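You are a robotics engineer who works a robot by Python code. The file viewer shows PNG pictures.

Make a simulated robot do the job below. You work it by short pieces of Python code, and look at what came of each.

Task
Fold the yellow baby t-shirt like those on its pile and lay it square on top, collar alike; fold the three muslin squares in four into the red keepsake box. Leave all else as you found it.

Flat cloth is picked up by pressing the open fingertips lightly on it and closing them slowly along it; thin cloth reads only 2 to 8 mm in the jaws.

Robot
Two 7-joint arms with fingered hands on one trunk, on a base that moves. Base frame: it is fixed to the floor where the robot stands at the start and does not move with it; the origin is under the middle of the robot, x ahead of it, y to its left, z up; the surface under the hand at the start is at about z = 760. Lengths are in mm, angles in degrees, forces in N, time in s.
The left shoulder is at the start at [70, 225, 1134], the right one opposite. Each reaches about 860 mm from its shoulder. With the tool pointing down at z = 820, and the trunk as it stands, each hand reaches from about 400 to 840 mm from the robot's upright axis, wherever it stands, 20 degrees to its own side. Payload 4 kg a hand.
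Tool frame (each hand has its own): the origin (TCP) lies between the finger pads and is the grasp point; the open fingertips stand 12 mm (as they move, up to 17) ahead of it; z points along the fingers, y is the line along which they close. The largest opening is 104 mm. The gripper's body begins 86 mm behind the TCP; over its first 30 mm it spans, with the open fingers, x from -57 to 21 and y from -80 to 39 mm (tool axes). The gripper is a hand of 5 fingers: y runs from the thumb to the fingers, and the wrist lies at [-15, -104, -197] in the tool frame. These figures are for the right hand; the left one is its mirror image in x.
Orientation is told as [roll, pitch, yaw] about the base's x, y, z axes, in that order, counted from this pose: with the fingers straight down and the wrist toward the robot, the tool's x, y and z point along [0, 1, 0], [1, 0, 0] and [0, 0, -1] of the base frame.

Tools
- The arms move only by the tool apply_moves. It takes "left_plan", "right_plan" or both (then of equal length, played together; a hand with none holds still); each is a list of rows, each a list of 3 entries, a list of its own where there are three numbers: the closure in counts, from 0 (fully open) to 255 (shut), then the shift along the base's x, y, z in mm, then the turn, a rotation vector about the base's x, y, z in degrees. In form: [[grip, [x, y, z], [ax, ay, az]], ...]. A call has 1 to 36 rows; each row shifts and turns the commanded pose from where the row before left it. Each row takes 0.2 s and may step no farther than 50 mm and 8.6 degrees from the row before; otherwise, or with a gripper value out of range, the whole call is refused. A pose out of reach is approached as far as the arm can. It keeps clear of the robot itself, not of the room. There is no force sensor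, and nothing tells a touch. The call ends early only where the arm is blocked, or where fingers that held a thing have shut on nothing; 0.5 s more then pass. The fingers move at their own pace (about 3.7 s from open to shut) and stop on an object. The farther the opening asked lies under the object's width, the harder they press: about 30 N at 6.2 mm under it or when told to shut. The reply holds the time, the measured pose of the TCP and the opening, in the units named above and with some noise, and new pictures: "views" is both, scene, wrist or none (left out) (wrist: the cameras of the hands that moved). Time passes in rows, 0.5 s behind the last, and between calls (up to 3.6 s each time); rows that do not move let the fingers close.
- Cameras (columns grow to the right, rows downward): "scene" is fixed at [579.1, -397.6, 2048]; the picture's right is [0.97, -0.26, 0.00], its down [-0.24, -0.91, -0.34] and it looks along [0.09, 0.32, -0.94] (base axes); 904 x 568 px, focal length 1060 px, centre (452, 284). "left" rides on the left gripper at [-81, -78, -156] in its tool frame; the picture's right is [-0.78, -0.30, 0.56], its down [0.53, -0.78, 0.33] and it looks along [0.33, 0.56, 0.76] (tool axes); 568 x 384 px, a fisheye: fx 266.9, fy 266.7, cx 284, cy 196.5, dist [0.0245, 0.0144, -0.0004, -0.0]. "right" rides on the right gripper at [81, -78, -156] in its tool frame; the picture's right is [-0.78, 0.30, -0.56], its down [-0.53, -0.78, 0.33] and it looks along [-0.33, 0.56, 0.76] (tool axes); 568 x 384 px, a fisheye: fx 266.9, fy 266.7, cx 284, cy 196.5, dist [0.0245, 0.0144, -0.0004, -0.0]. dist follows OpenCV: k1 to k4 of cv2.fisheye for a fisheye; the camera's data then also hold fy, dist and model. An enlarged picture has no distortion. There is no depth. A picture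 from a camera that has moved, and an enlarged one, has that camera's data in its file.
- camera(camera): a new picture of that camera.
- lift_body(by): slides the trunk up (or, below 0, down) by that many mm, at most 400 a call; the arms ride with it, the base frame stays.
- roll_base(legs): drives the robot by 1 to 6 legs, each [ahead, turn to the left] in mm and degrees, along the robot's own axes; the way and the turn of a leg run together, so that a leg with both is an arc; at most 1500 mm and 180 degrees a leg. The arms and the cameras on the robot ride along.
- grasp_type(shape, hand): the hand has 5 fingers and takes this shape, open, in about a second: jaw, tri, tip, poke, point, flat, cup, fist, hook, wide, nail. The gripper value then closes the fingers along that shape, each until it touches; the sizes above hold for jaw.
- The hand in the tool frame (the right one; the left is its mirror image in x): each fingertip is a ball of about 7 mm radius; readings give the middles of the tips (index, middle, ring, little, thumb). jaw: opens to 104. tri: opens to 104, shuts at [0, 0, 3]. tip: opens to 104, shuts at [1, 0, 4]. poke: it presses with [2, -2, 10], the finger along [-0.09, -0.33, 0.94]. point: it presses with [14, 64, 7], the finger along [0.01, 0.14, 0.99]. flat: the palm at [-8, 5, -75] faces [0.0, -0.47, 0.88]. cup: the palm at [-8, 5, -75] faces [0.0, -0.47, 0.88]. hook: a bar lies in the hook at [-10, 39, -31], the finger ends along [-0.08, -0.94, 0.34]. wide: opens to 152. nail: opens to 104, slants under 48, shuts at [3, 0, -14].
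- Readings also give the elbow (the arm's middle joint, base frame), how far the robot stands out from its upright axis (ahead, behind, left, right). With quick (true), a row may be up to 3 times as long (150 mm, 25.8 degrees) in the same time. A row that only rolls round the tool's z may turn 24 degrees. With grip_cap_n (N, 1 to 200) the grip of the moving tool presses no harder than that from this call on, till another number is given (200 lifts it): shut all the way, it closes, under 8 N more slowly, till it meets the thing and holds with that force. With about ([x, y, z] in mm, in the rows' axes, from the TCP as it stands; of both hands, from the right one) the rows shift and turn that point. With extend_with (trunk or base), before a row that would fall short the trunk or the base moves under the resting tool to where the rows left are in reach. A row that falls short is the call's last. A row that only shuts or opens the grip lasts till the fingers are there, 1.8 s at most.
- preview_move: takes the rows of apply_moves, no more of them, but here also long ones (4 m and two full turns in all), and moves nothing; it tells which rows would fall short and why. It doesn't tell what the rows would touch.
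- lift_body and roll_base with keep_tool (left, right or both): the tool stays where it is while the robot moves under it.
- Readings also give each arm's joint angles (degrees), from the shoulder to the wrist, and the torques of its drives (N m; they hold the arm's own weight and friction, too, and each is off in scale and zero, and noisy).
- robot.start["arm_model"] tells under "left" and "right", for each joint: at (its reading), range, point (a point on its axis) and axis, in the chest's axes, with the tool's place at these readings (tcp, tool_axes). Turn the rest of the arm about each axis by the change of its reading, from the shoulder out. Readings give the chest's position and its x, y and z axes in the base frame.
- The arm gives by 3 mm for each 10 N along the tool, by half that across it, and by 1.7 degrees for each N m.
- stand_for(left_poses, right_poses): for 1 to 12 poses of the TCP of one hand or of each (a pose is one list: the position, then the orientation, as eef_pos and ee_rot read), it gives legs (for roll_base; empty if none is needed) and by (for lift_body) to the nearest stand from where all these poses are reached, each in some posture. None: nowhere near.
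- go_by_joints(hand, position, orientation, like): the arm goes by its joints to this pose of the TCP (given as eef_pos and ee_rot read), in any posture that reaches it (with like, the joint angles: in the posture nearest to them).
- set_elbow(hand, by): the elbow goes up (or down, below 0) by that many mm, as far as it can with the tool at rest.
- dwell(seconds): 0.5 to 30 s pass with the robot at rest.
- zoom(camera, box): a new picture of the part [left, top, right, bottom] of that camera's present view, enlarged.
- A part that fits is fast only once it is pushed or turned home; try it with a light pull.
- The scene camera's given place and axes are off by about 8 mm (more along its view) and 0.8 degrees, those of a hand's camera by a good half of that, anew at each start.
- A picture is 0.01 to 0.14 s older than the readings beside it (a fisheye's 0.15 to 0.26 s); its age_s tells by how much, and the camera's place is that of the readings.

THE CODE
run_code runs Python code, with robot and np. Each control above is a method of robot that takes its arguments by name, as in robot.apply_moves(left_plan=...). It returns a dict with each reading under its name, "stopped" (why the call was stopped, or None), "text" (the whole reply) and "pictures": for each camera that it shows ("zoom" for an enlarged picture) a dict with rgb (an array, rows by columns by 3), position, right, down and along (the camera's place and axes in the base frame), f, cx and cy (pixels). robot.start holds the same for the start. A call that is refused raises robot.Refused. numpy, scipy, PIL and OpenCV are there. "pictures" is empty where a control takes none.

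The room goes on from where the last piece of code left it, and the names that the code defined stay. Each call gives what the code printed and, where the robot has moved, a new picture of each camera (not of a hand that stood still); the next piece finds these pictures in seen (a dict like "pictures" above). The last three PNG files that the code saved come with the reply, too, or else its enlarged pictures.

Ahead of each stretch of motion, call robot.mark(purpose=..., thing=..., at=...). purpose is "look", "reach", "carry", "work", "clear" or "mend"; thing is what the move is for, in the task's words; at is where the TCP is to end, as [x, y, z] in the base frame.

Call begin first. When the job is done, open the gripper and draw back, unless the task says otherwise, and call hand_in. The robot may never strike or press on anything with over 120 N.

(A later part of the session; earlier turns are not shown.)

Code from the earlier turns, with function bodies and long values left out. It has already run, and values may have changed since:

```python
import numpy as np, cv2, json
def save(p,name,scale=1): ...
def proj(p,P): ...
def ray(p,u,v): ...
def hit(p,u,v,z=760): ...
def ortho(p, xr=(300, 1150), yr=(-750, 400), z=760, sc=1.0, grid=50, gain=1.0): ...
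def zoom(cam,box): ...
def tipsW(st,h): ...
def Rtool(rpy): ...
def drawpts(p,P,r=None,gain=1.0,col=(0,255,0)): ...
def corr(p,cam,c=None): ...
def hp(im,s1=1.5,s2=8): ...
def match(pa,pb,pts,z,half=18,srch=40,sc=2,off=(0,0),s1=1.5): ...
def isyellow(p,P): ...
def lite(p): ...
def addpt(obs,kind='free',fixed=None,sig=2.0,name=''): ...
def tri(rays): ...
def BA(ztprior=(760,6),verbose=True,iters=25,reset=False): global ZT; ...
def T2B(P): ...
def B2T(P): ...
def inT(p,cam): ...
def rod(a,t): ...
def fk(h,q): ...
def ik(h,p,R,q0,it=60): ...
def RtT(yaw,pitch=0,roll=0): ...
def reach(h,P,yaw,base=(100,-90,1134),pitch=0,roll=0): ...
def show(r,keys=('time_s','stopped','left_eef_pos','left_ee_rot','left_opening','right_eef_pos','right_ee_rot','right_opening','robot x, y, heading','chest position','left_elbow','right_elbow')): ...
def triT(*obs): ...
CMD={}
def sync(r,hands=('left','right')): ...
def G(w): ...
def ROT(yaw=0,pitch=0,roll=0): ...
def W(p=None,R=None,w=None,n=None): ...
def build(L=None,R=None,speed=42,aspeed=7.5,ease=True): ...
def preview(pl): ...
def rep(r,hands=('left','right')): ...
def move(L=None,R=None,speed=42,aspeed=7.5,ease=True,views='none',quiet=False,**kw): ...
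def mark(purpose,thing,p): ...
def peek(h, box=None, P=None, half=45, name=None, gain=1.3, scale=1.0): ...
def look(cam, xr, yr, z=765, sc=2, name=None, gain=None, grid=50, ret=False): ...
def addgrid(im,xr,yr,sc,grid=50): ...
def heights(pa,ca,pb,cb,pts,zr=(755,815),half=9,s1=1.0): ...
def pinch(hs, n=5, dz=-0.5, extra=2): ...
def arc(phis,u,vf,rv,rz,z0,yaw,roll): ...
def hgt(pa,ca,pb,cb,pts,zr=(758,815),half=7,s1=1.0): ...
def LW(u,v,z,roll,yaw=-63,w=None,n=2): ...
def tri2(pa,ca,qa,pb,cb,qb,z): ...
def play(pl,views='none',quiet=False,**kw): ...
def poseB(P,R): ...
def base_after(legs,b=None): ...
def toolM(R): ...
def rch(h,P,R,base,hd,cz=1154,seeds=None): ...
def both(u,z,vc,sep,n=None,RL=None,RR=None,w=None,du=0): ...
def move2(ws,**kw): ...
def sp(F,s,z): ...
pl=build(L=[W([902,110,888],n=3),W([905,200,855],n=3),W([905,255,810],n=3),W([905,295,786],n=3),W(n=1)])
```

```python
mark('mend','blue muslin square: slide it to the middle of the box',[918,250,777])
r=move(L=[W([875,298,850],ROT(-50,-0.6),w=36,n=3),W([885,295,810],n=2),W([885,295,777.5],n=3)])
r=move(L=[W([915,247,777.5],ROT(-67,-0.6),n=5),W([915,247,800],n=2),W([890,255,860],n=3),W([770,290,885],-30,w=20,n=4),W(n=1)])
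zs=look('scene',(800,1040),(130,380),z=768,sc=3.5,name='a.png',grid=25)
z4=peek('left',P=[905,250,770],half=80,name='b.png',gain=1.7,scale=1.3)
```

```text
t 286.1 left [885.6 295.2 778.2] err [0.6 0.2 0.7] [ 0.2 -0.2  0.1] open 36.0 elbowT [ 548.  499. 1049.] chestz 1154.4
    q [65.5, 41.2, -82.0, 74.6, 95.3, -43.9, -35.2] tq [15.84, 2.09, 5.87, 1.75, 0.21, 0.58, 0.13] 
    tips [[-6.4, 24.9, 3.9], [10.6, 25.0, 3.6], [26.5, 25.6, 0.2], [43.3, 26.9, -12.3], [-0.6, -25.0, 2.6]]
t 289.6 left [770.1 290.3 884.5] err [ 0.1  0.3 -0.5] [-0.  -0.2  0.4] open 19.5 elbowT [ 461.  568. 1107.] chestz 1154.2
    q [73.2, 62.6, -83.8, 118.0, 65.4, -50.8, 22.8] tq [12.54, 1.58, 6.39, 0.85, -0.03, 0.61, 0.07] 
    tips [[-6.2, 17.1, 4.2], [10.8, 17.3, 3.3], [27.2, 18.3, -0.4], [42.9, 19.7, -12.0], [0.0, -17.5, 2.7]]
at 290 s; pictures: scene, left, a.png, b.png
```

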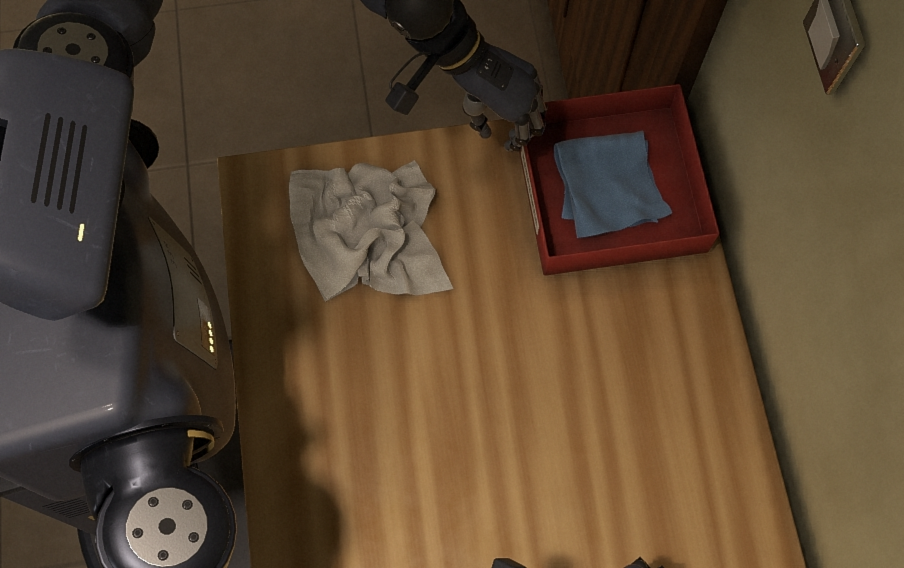

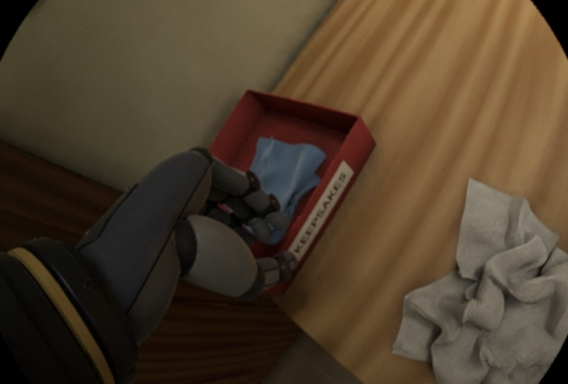

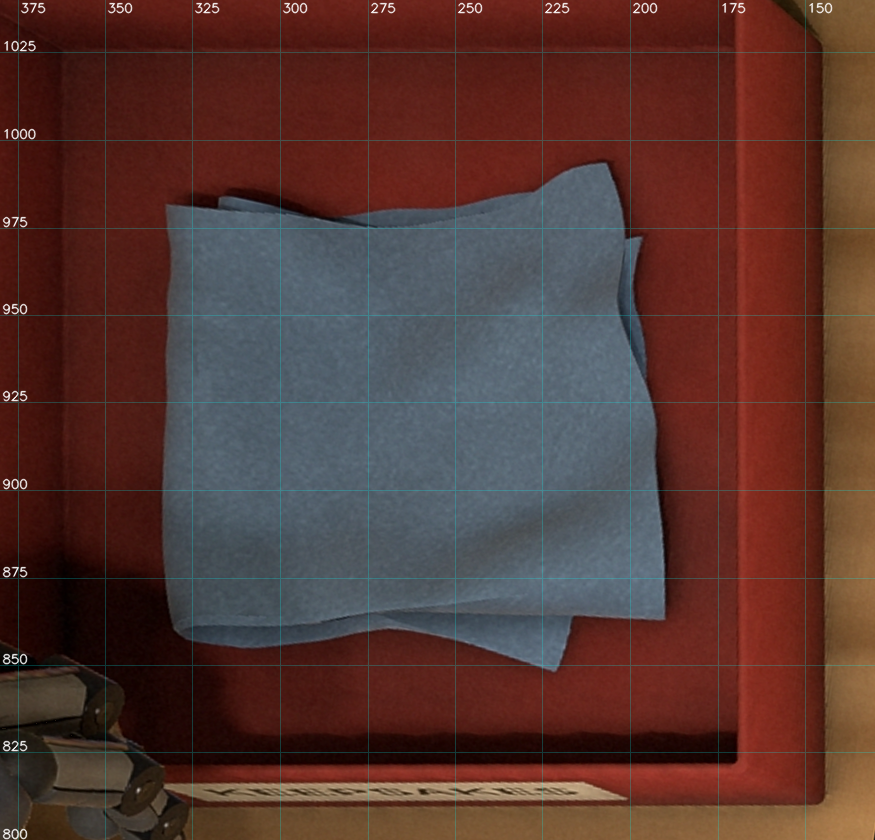

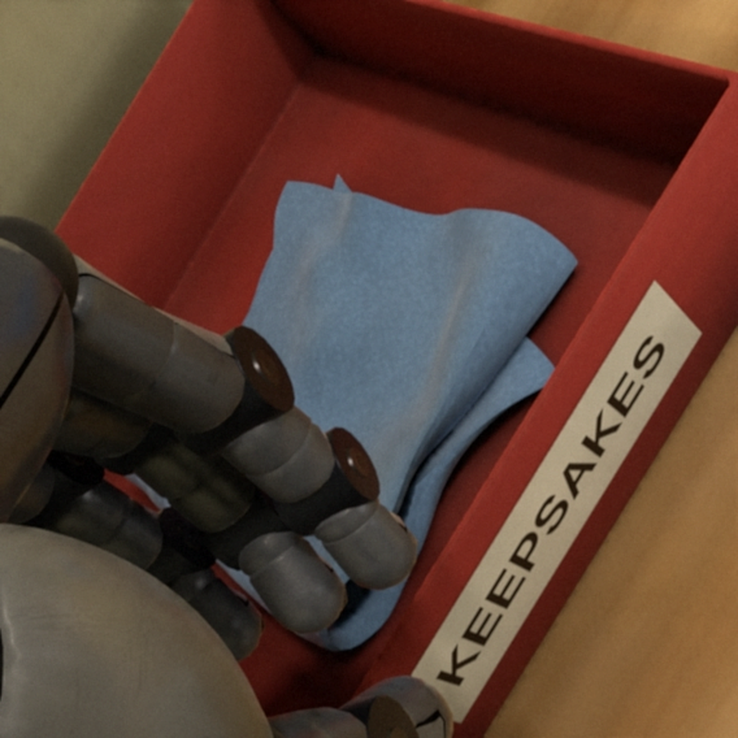

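```python
z4=peek('left',P=[650,305,768],half=50,name='a.png',gain=1.9,scale=1.4)
zl=look('left',(580,710),(250,370),z=764,sc=7,name='b.png',grid=10,gain=1.9)
zl=look('left',(480,720),(115,375),z=764,sc=3.3,name='c.png',grid=25,gain=1.9)
print(np.round(inT(zl,'left')['position']))
```

```text
[ 658.  256. 1041.]
at 290 s; pictures: a.png, b.png, c.png
```

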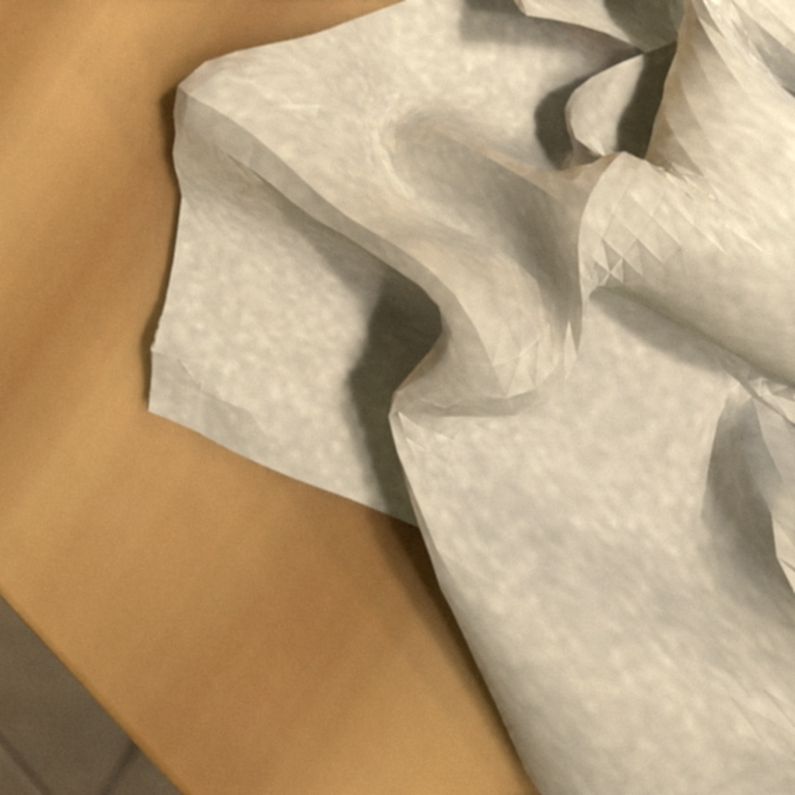

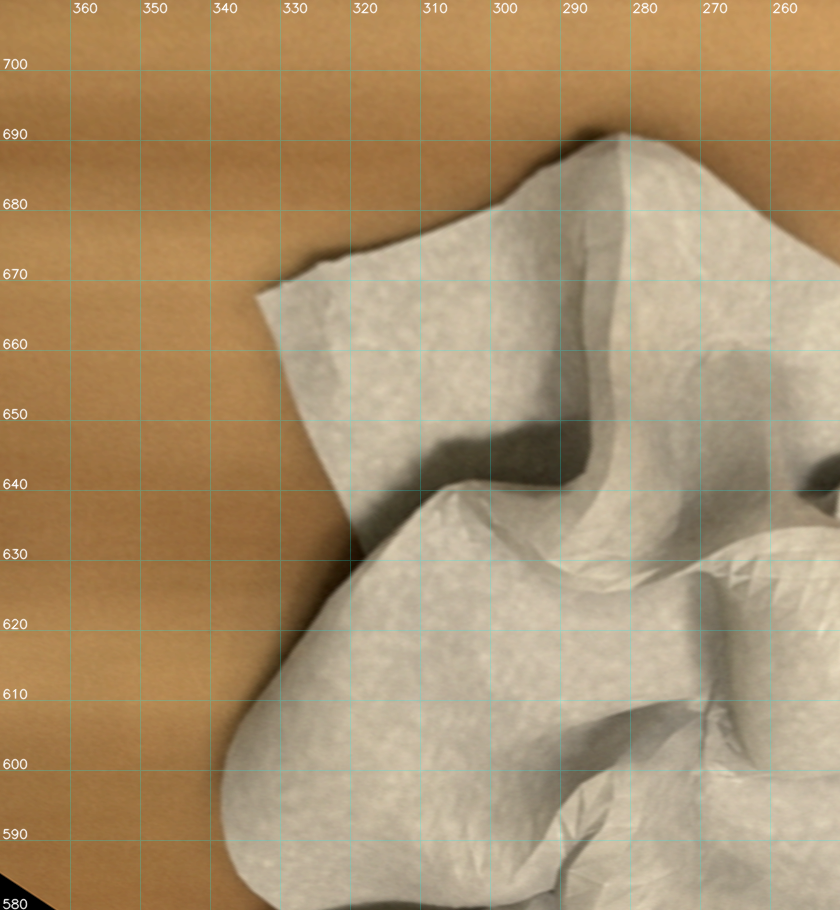

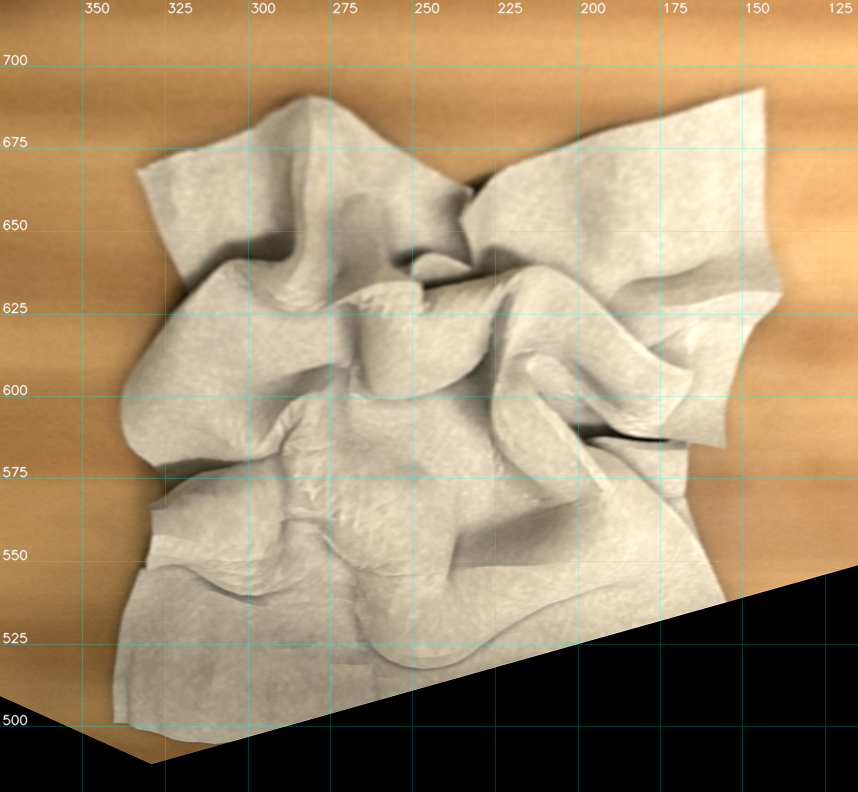

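```python
C=np.array([668.,334.]); en=np.array([0.94,0.34]); et=np.array([0.34,-0.94])
def cp(a,b,z): return [*(C-a*en+b*et),z]
mark('reach','white muslin square: its two far corners',cp(19,18,772))
pl=build(L=[W([690,320,860],5,w=10,n=5),W(cp(12,18,805),ROT(20,1),n=3),W(cp(18,18,771.8),ROT(20,1.0),n=3)],
         R=[W([740,-90,875],20,w=36,n=5),W([690,30,865],14,n=3),W([675,75,850],12,n=3)])
preview(pl)
```

```text
every row is in reach
left fingertips at the last pose, as now bent (base frame): [[707.0, 231.0, 767.0], [703.0, 248.0, 768.0], [700.0, 264.0, 772.0], [698.0, 280.0, 784.0], [671.0, 229.0, 769.0]]
right fingertips at the last pose, as now bent (base frame): [[706.0, 5.0, 846.0], [707.0, -12.0, 846.0], [709.0, -29.0, 849.0], [712.0, -42.0, 862.0], [652.0, -6.0, 847.0]]
at 290 s; pictures: scene
```

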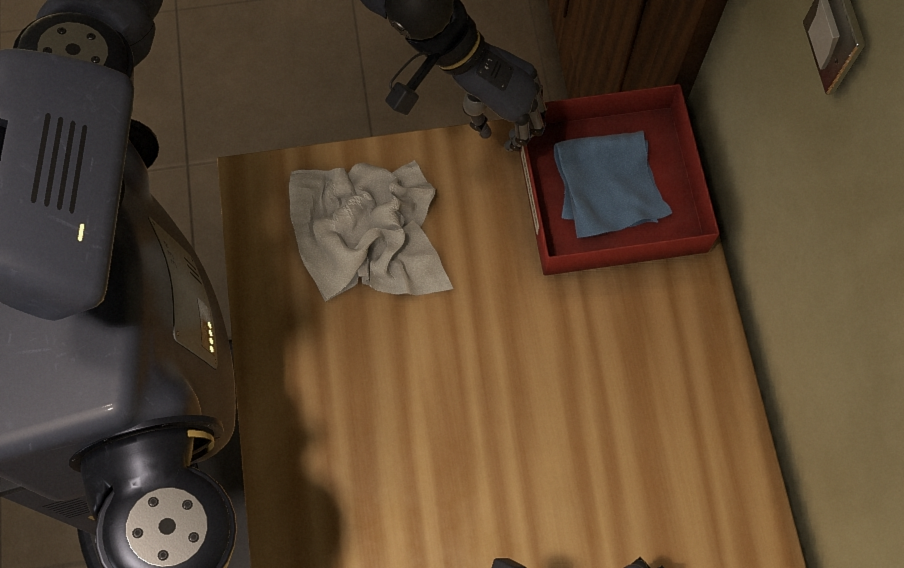

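```python
r=play(pl)
z4=peek('left',P=cp(20,18,765),half=50,name='a.png',gain=1.9,scale=1.3)
z3=peek('right',P=cp(20,18,765),half=32,name='b.png',gain=1.7,scale=1.3)
```

```text
t 292.4 left [657.6 311.2 772.7] err [0.4 0.3 0.9] [ 0.  -0.1 -0. ] open 11.4 elbowT [ 431.  564. 1048.] chestz 1154.0
    q [51.5, 62.6, -91.5, 134.5, 14.9, -79.2, 95.6] tq [7.45, 4.65, 3.78, 3.14, -0.27, 0.14, 0.04] 
    tips [[-6.2, 10.6, 4.1], [11.1, 11.8, 4.5], [27.5, 12.5, 0.1], [43.0, 14.4, -12.3], [-0.2, -12.7, 3.2]]
t 292.4 right [675.5  75.7 849.1] err [ 0.5  0.7 -0.9] [-0.   0.1  0.2] open 37.1 elbowT [ 705. -244. 1030.] chestz 1154.0
    q [67.1, 21.9, -94.4, 131.5, 29.1, -102.8, 99.7] tq [12.92, -0.08, 7.13, 0.54, -0.96, -0.08, -0.24] 
    tips [[5.7, 24.9, 4.6], [-11.3, 25.2, 4.4], [-27.6, 24.6, 0.1], [-42.1, 28.3, -11.7], [0.4, -25.5, 2.9]]
at 292 s; pictures: scene, right, left, a.png, b.png
```

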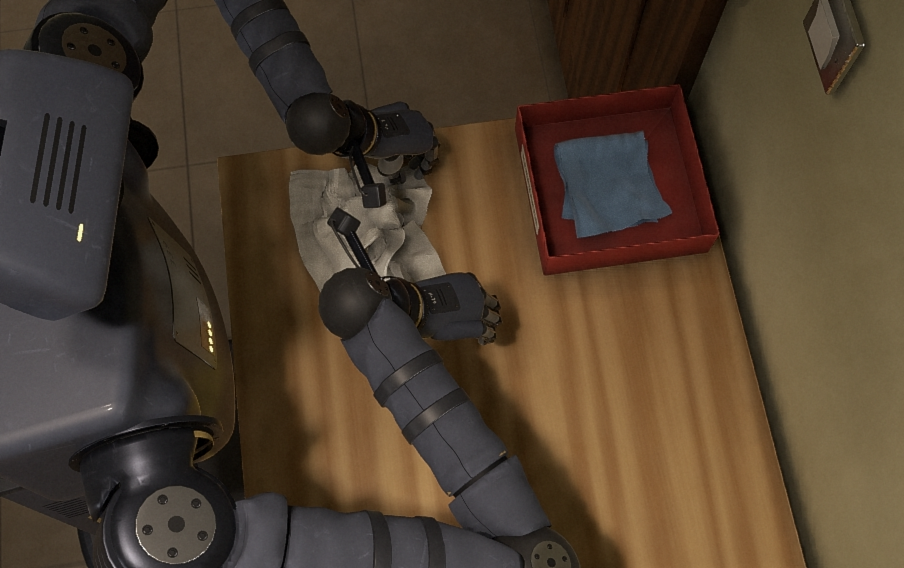

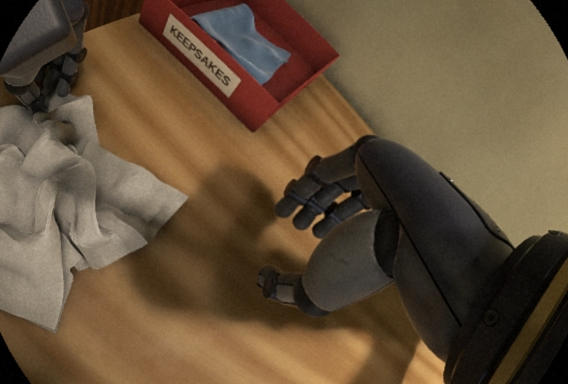

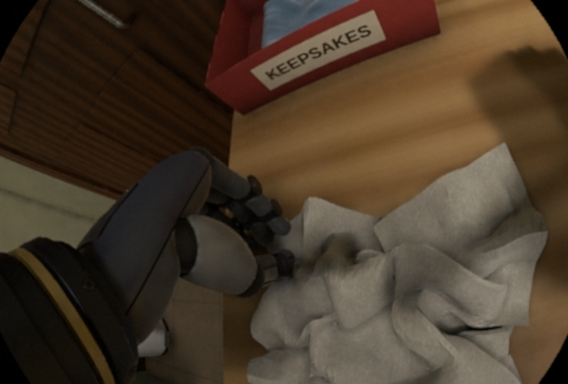

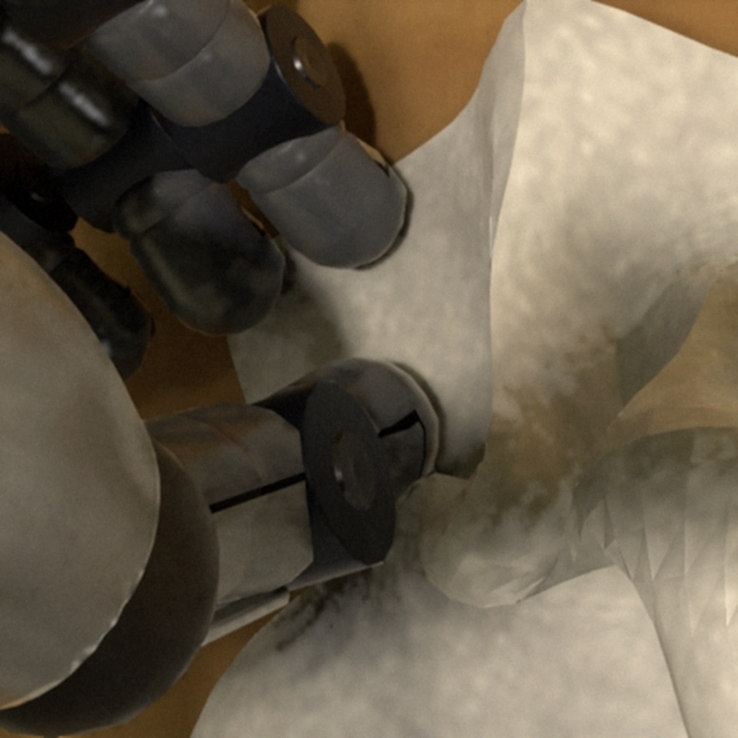

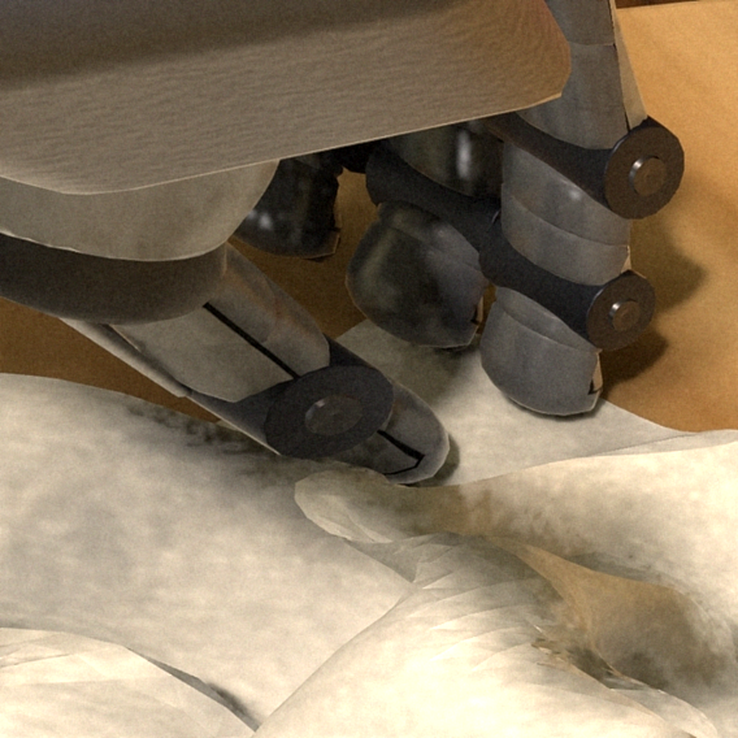

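```python
mark('work','white muslin square: draw its far left corner from under a pleat',cp(4,18,771))
r=move(L=[W(cp(4,18,771.8),ROT(20,1.0),w=35,n=5),W(cp(4,18,770.5),ROT(20,-0.7),n=2)],ease=False)
z4=peek('left',P=cp(5,18,765),half=55,name='a.png',gain=1.9,scale=1.3)
z3=peek('right',P=cp(5,18,765),half=35,name='b.png',gain=1.7,scale=1.3)
```

```text
t 294.3 left [670.9 315.9 772.5] err [0.6 0.2 2. ] [ 0.  -0.1 -0. ] open 34.8 elbowT [ 435.  563. 1050.] chestz 1154.5
    q [52.6, 62.2, -92.3, 132.8, 13.7, -78.1, 95.9] tq [7.85, 4.43, 3.54, 3.12, -0.09, -0.02, 0.02] 
    tips [[-6.7, 25.0, 5.2], [11.4, 25.7, 4.2], [28.2, 24.9, 1.1], [43.0, 27.9, -12.2], [0.6, -23.6, 3.2]]
at 294 s; pictures: scene, left, a.png, b.png
```

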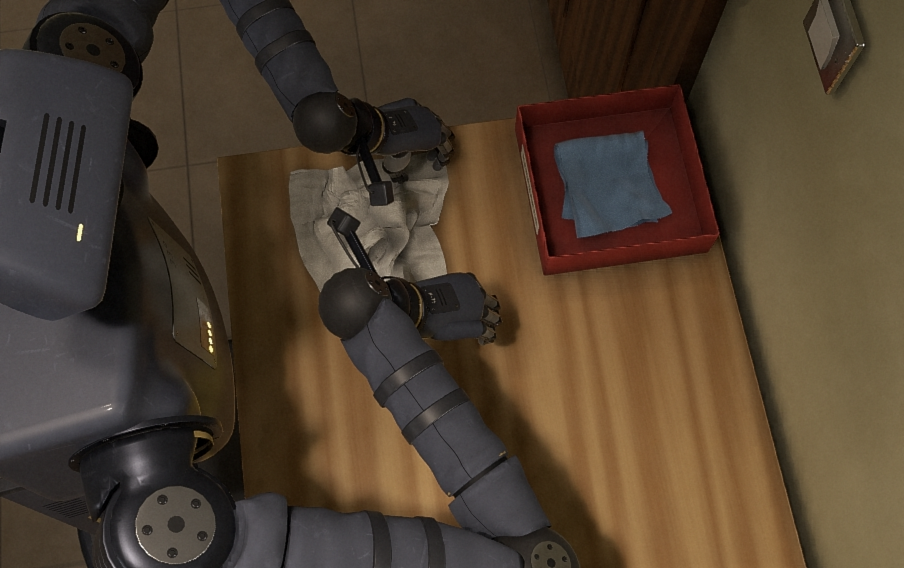

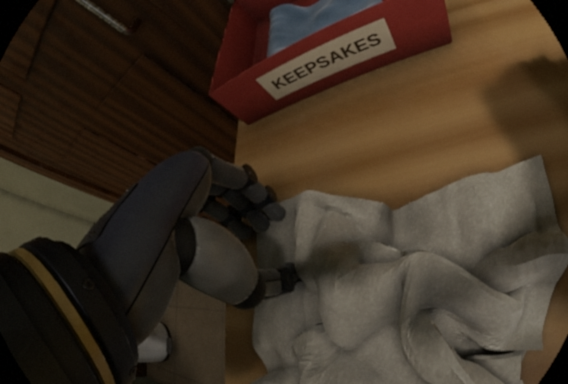

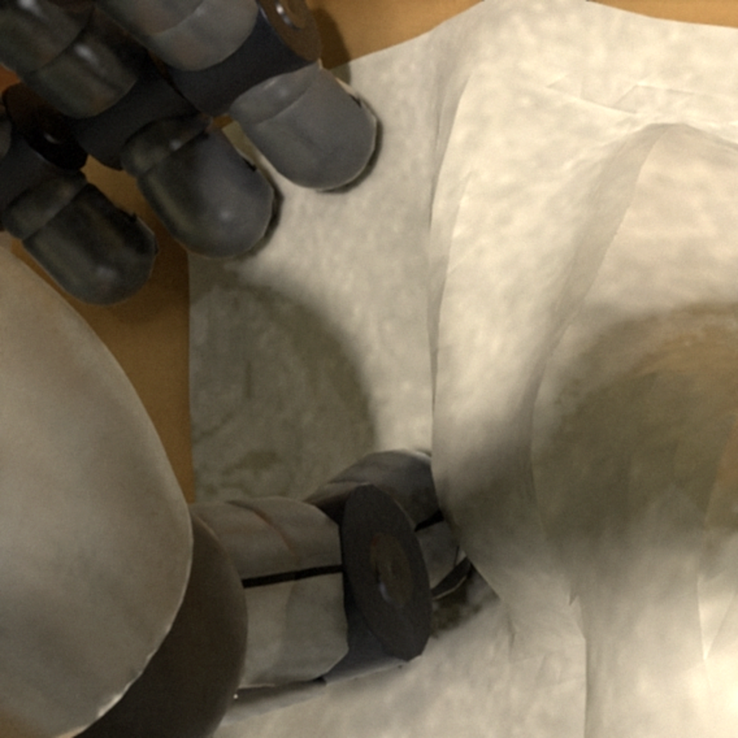

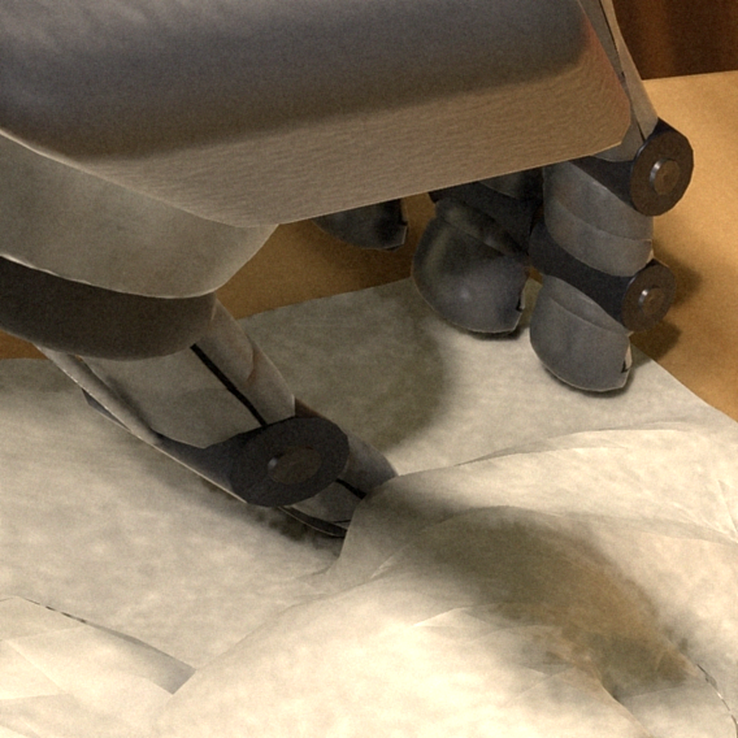

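```python
CMD['left']['R']=CMD['left']['R']
p=CMD['left']['p']
r=move(L=[W([*(p[:2]-en*14),770.2],ROT(20,-0.5),w=0,n=7)],ease=False)
z4=peek('left',P=CMD['left']['p'],half=55,name='a.png',gain=1.9,scale=1.3)
z3=peek('right',P=CMD['left']['p'],half=35,name='b.png',gain=1.7,scale=1.3)
```

```text
t 296.3 left [658.7 310.3 773.4] err [ 1.5 -0.7  3.2] [ 0.1 -0.4 -0. ] open 0.0 elbowT [ 432.  563. 1047.] chestz 1154.4
    q [51.4, 62.3, -92.7, 134.9, 12.0, -79.8, 96.9] tq [5.78, 4.4, 2.3, 2.53, 0.19, -0.15, 0.03] 
    tips [[-4.1, 1.2, 4.6], [11.3, 3.1, 3.3], [27.5, 0.7, 0.0], [43.1, 0.7, -13.8], [1.0, -10.9, 4.3]]
at 296 s; pictures: scene, left, a.png, b.png
```

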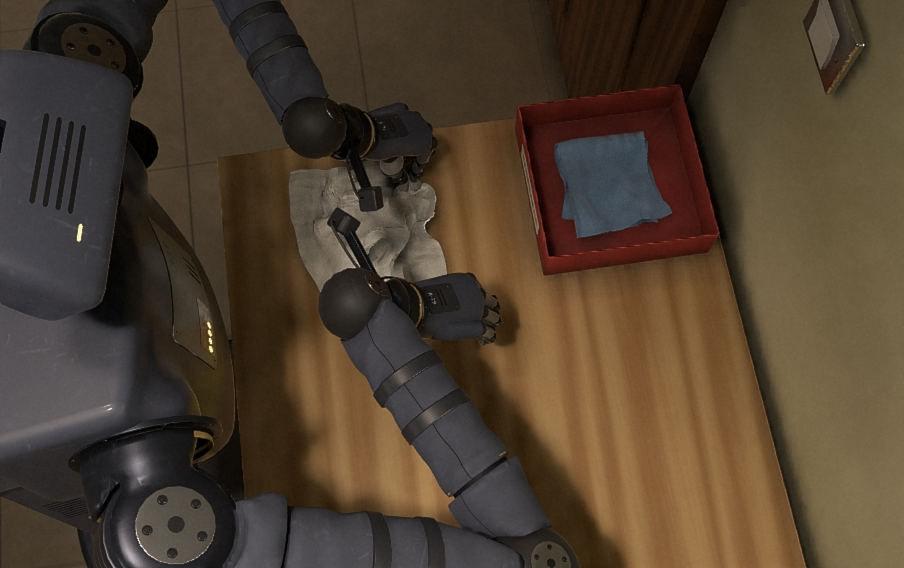

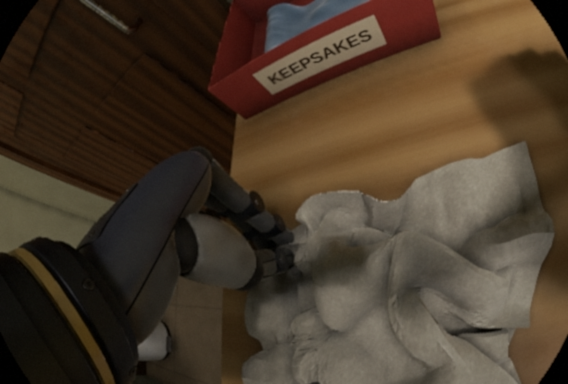

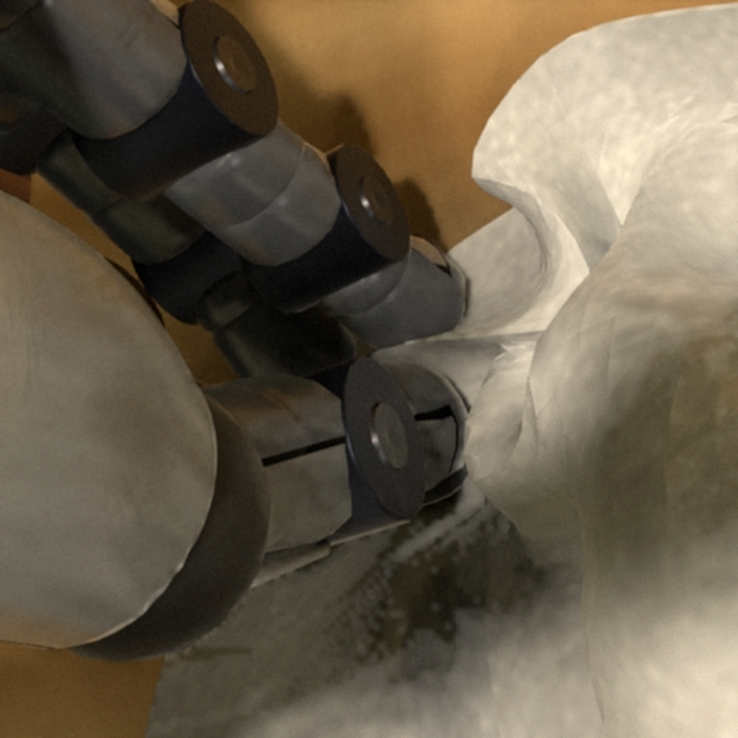

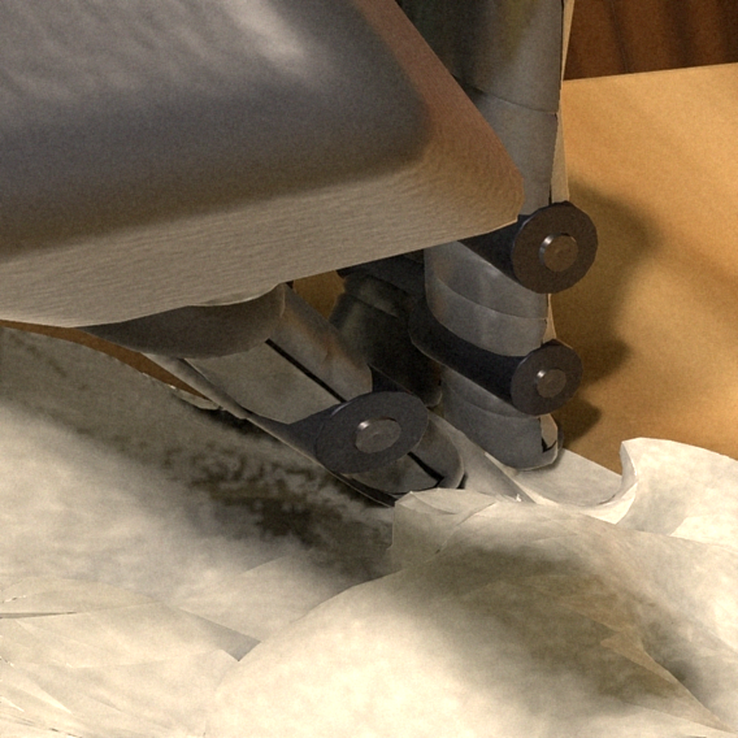

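```python
mark('reach','white muslin square: its far right corner',[660,160,771])
pl=build(L=[W([660,314,785],ROT(15),n=2),W([676,336,797],ROT(-17),n=4),W(n=1)],R=[W([673,90,842],n=2),W([664,152,808],ROT(12,0.1),n=4),W(n=1)])
preview(pl); r=play(pl)
zr=look('right',(600,720),(120,240),z=762,sc=7,name='a.png',grid=10,gain=1.5)
zl=look('left',(600,720),(120,240),z=762,sc=7,name='b.png',grid=10,gain=1.8)
```

```text
every row is in reach
left fingertips at the last pose, as now bent (base frame): [[710.0, 249.0, 793.0], [717.0, 262.0, 793.0], [722.0, 281.0, 797.0], [729.0, 294.0, 810.0], [701.0, 261.0, 793.0]]
right fingertips at the last pose, as now bent (base frame): [[702.0, 83.0, 804.0], [703.0, 66.0, 804.0], [705.0, 49.0, 808.0], [709.0, 35.0, 820.0], [652.0, 72.0, 805.0]]
t 298.2 left [676.5 335.5 797.7] err [ 0.5 -0.5  0.7] [-0.1  0.1 -0. ] open 0.0 elbowT [ 380.  589. 1108.] chestz 1154.5
    q [62.4, 76.3, -94.8, 129.1, 35.0, -41.6, 49.4] tq [8.09, 4.59, 4.87, 2.49, -0.21, 0.52, 0.14] 
    tips [[-6.6, 3.4, 3.7], [9.6, 3.5, 4.7], [27.5, 0.7, 0.0], [43.1, 0.7, -13.8], [-0.3, -10.7, 3.6]]
t 298.2 right [665.  152.7 807.1] err [ 1.   0.7 -0.9] [-0.  -0.   0.3] open 37.1 elbowT [ 699. -165. 1004.] chestz 1154.5
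    q [63.3, 8.0, -98.1, 116.8, 25.2, -101.1, 101.8] tq [13.16, -2.42, 8.21, 0.96, -0.87, -0.14, -0.17] 
    tips [[5.7, 24.9, 4.6], [-11.3, 25.2, 4.4], [-27.6, 24.6, 0.1], [-42.1, 28.3, -11.7], [0.4, -25.5, 2.9]]
at 298 s; pictures: scene, right, left, a.png, b.png
```

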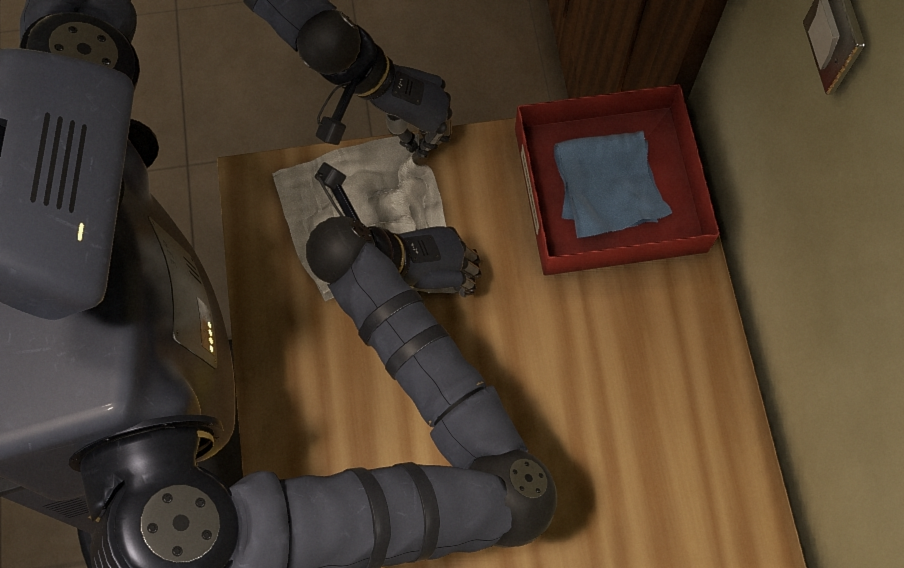

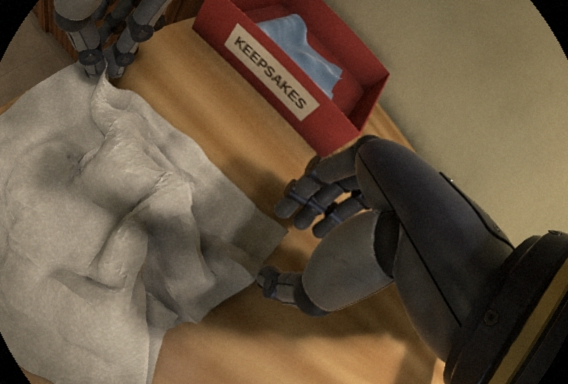

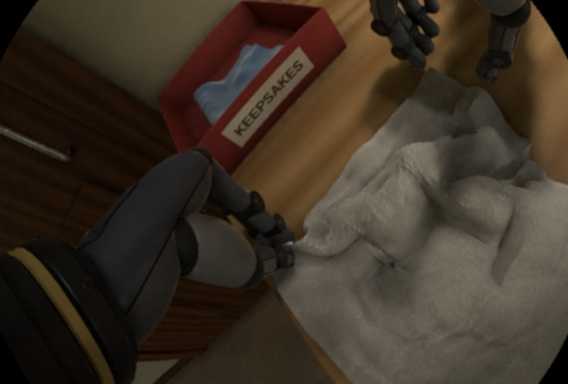

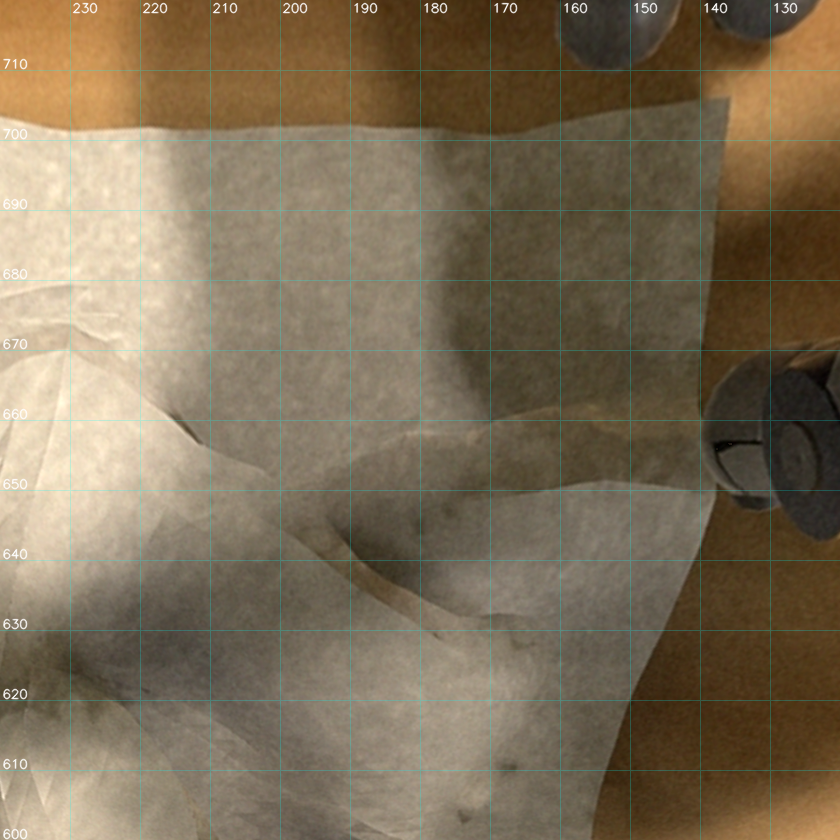

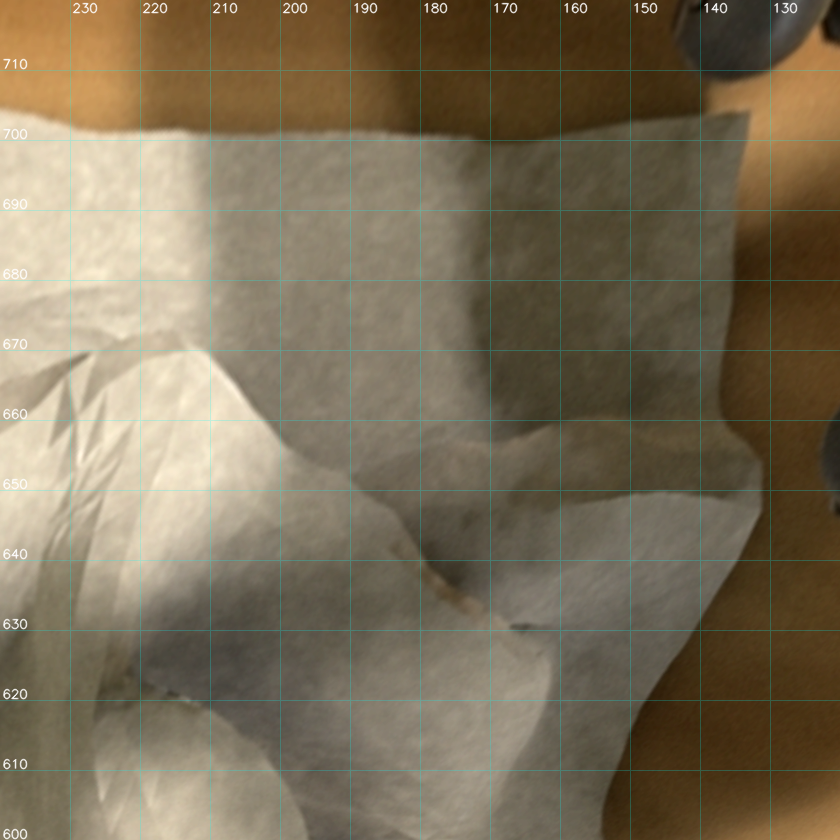

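```python
RR=ROT(7,0.15)
r=move(L=[W([678,338,797],ROT(-25),n=2),W(n=3)],R=[W([669,160,788],RR,n=2),W([668.5,161,770.8],RR,n=3)])
z3=peek('left',P=[670,160,765],half=38,name='a.png',gain=2.2,scale=1.2)
r=pinch({'right':-0.4},n=7,dz=0)
z3=peek('left',P=[665,160,765],half=38,name='b.png',gain=2.2,scale=1.2)
z4=peek('right',P=CMD['right']['p'],half=55,name='c.png',gain=1.7,scale=1.2)
```

```text
t 299.5 left [678.2 337.6 797.7] err [ 0.2 -0.4  0.7] [-0.1  0.   0.3] open 0.0 elbowT [ 378.  590. 1112.] chestz 1154.6
    q [64.7, 76.9, -96.3, 126.5, 44.0, -36.2, 35.4] tq [7.72, 3.45, 5.29, 2.24, -0.18, 0.67, 0.16] 
    tips [[-6.6, 3.4, 3.7], [9.6, 3.5, 4.7], [27.5, 0.7, 0.0], [43.1, 0.7, -13.8], [-0.3, -10.7, 3.6]]
t 299.5 right [669.5 162.2 772.1] err [1.  1.2 1.3] [ 0.1 -0.1 -0.1] open 37.3 elbowT [ 685. -153.  983.] chestz 1154.6
    q [59.2, 5.5, -99.6, 109.8, 21.5, -100.4, 105.1] tq [11.03, -1.69, 5.86, 0.96, -0.16, 0.17, -0.2] 
    tips [[5.7, 24.9, 4.6], [-11.3, 25.2, 4.4], [-27.6, 24.6, 0.1], [-42.1, 28.3, -11.7], [0.4, -25.5, 2.9]]
t 301.3 right [662.5 161.8 773. ] err [1.2 1.7 2.2] [ 0.2 -0.1 -0.1] open 0.0 elbowT [ 686. -151.  984.] chestz 1154.6
    q [59.4, 5.1, -100.4, 110.7, 21.7, -101.2, 106.4] tq [10.3, -1.89, 5.6, 0.74, 0.25, -0.21, -0.29] 
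    tips [[6.8, 6.8, 4.9], [-10.1, 3.8, 4.4], [-28.2, 0.3, -1.1], [-42.1, 2.2, -12.8], [-0.9, -11.0, 4.2]]
at 302 s; pictures: scene, right, left, a.png, b.png, c.png
```

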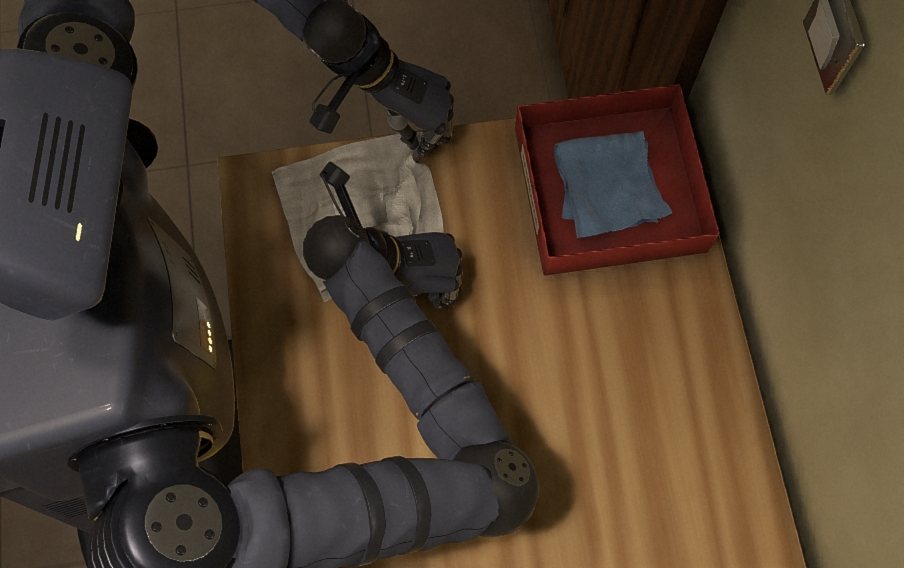

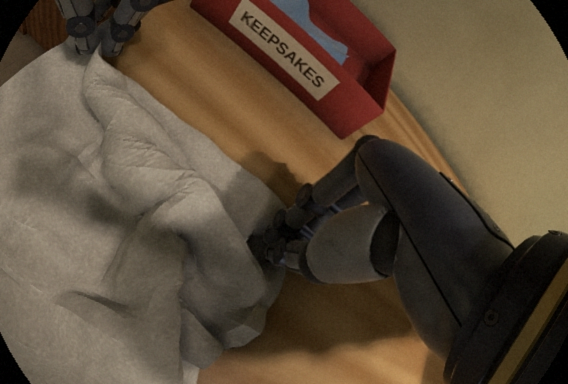

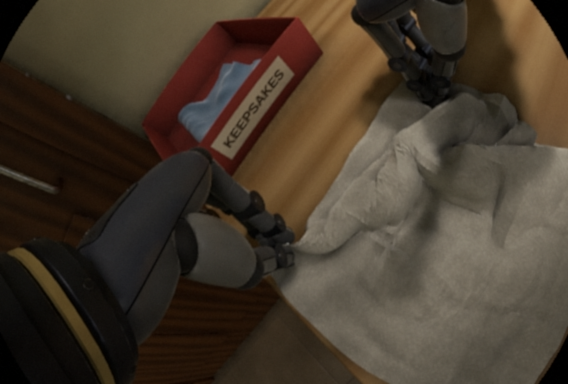

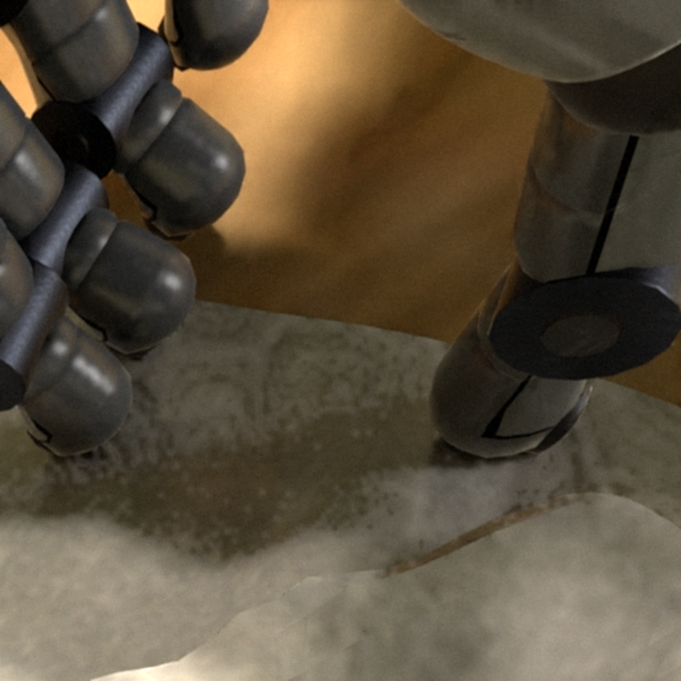

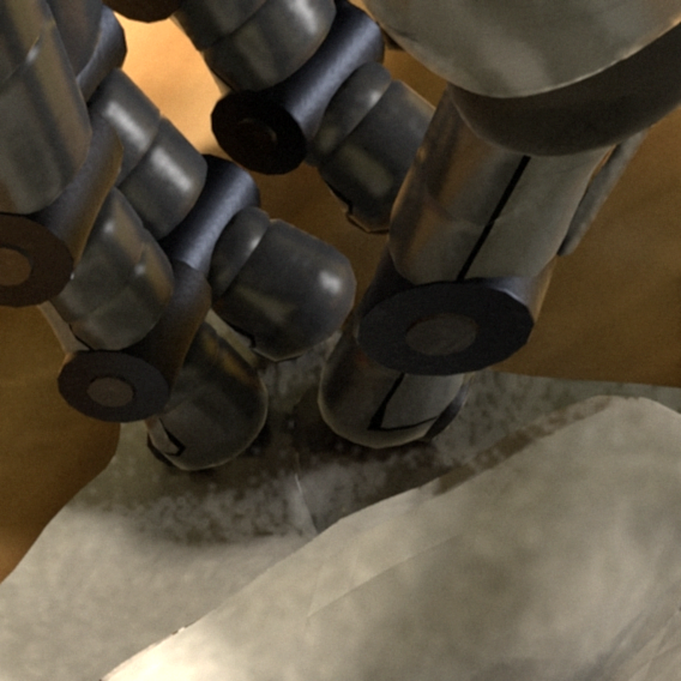

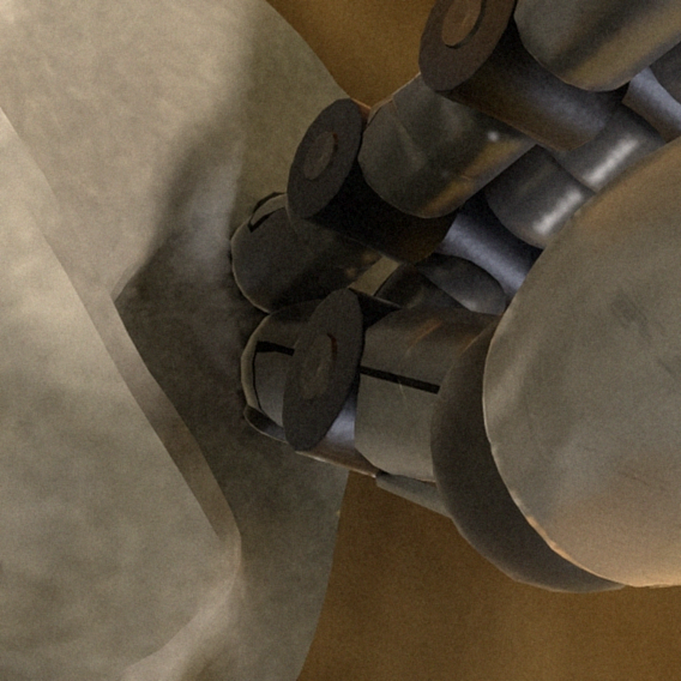

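```python
mark('mend','white muslin square: pinch its far right corner again',[665,161,770])
p=CMD['right']['p'].copy(); yv=np.array([np.cos(np.radians(7)),np.sin(np.radians(7)),0])
r=move(R=[W([p[0],p[1],772.6],ROT(7,1.2),w=12,n=4)],ease=False,quiet=True)
r=move(R=[W(w=12,n=1)],quiet=True)
p=CMD['right']['p'].copy()
r=move(R=[W(p+yv*12,w=36,n=5),W(p+yv*12+[0,0,-2.8],ROT(7,-0.8),n=2)],ease=False)
z3=peek('left',P=[672,160,765],half=38,name='a.png',gain=2.2,scale=1.2)
z4=peek('right',P=CMD['right']['p'],half=55,name='c.png',gain=1.7,scale=1.2)
```

```text
t 305.9 right [675.4 162.8 770.8] err [2.1 1.2 1. ] [0.1 0.  0.1] open 29.8 elbowT [ 686. -154.  985.] chestz 1154.6
    q [59.7, 5.6, -100.2, 109.3, 21.0, -99.7, 105.3] tq [11.71, -2.26, 5.34, 1.68, 0.07, -0.1, -0.18] 
    tips [[6.0, 19.2, 3.3], [-11.2, 20.9, 2.8], [-28.6, 19.9, -0.3], [-42.5, 23.4, -11.6], [0.4, -10.2, -0.8]]
at 306 s; pictures: scene, right, a.png, c.png
```

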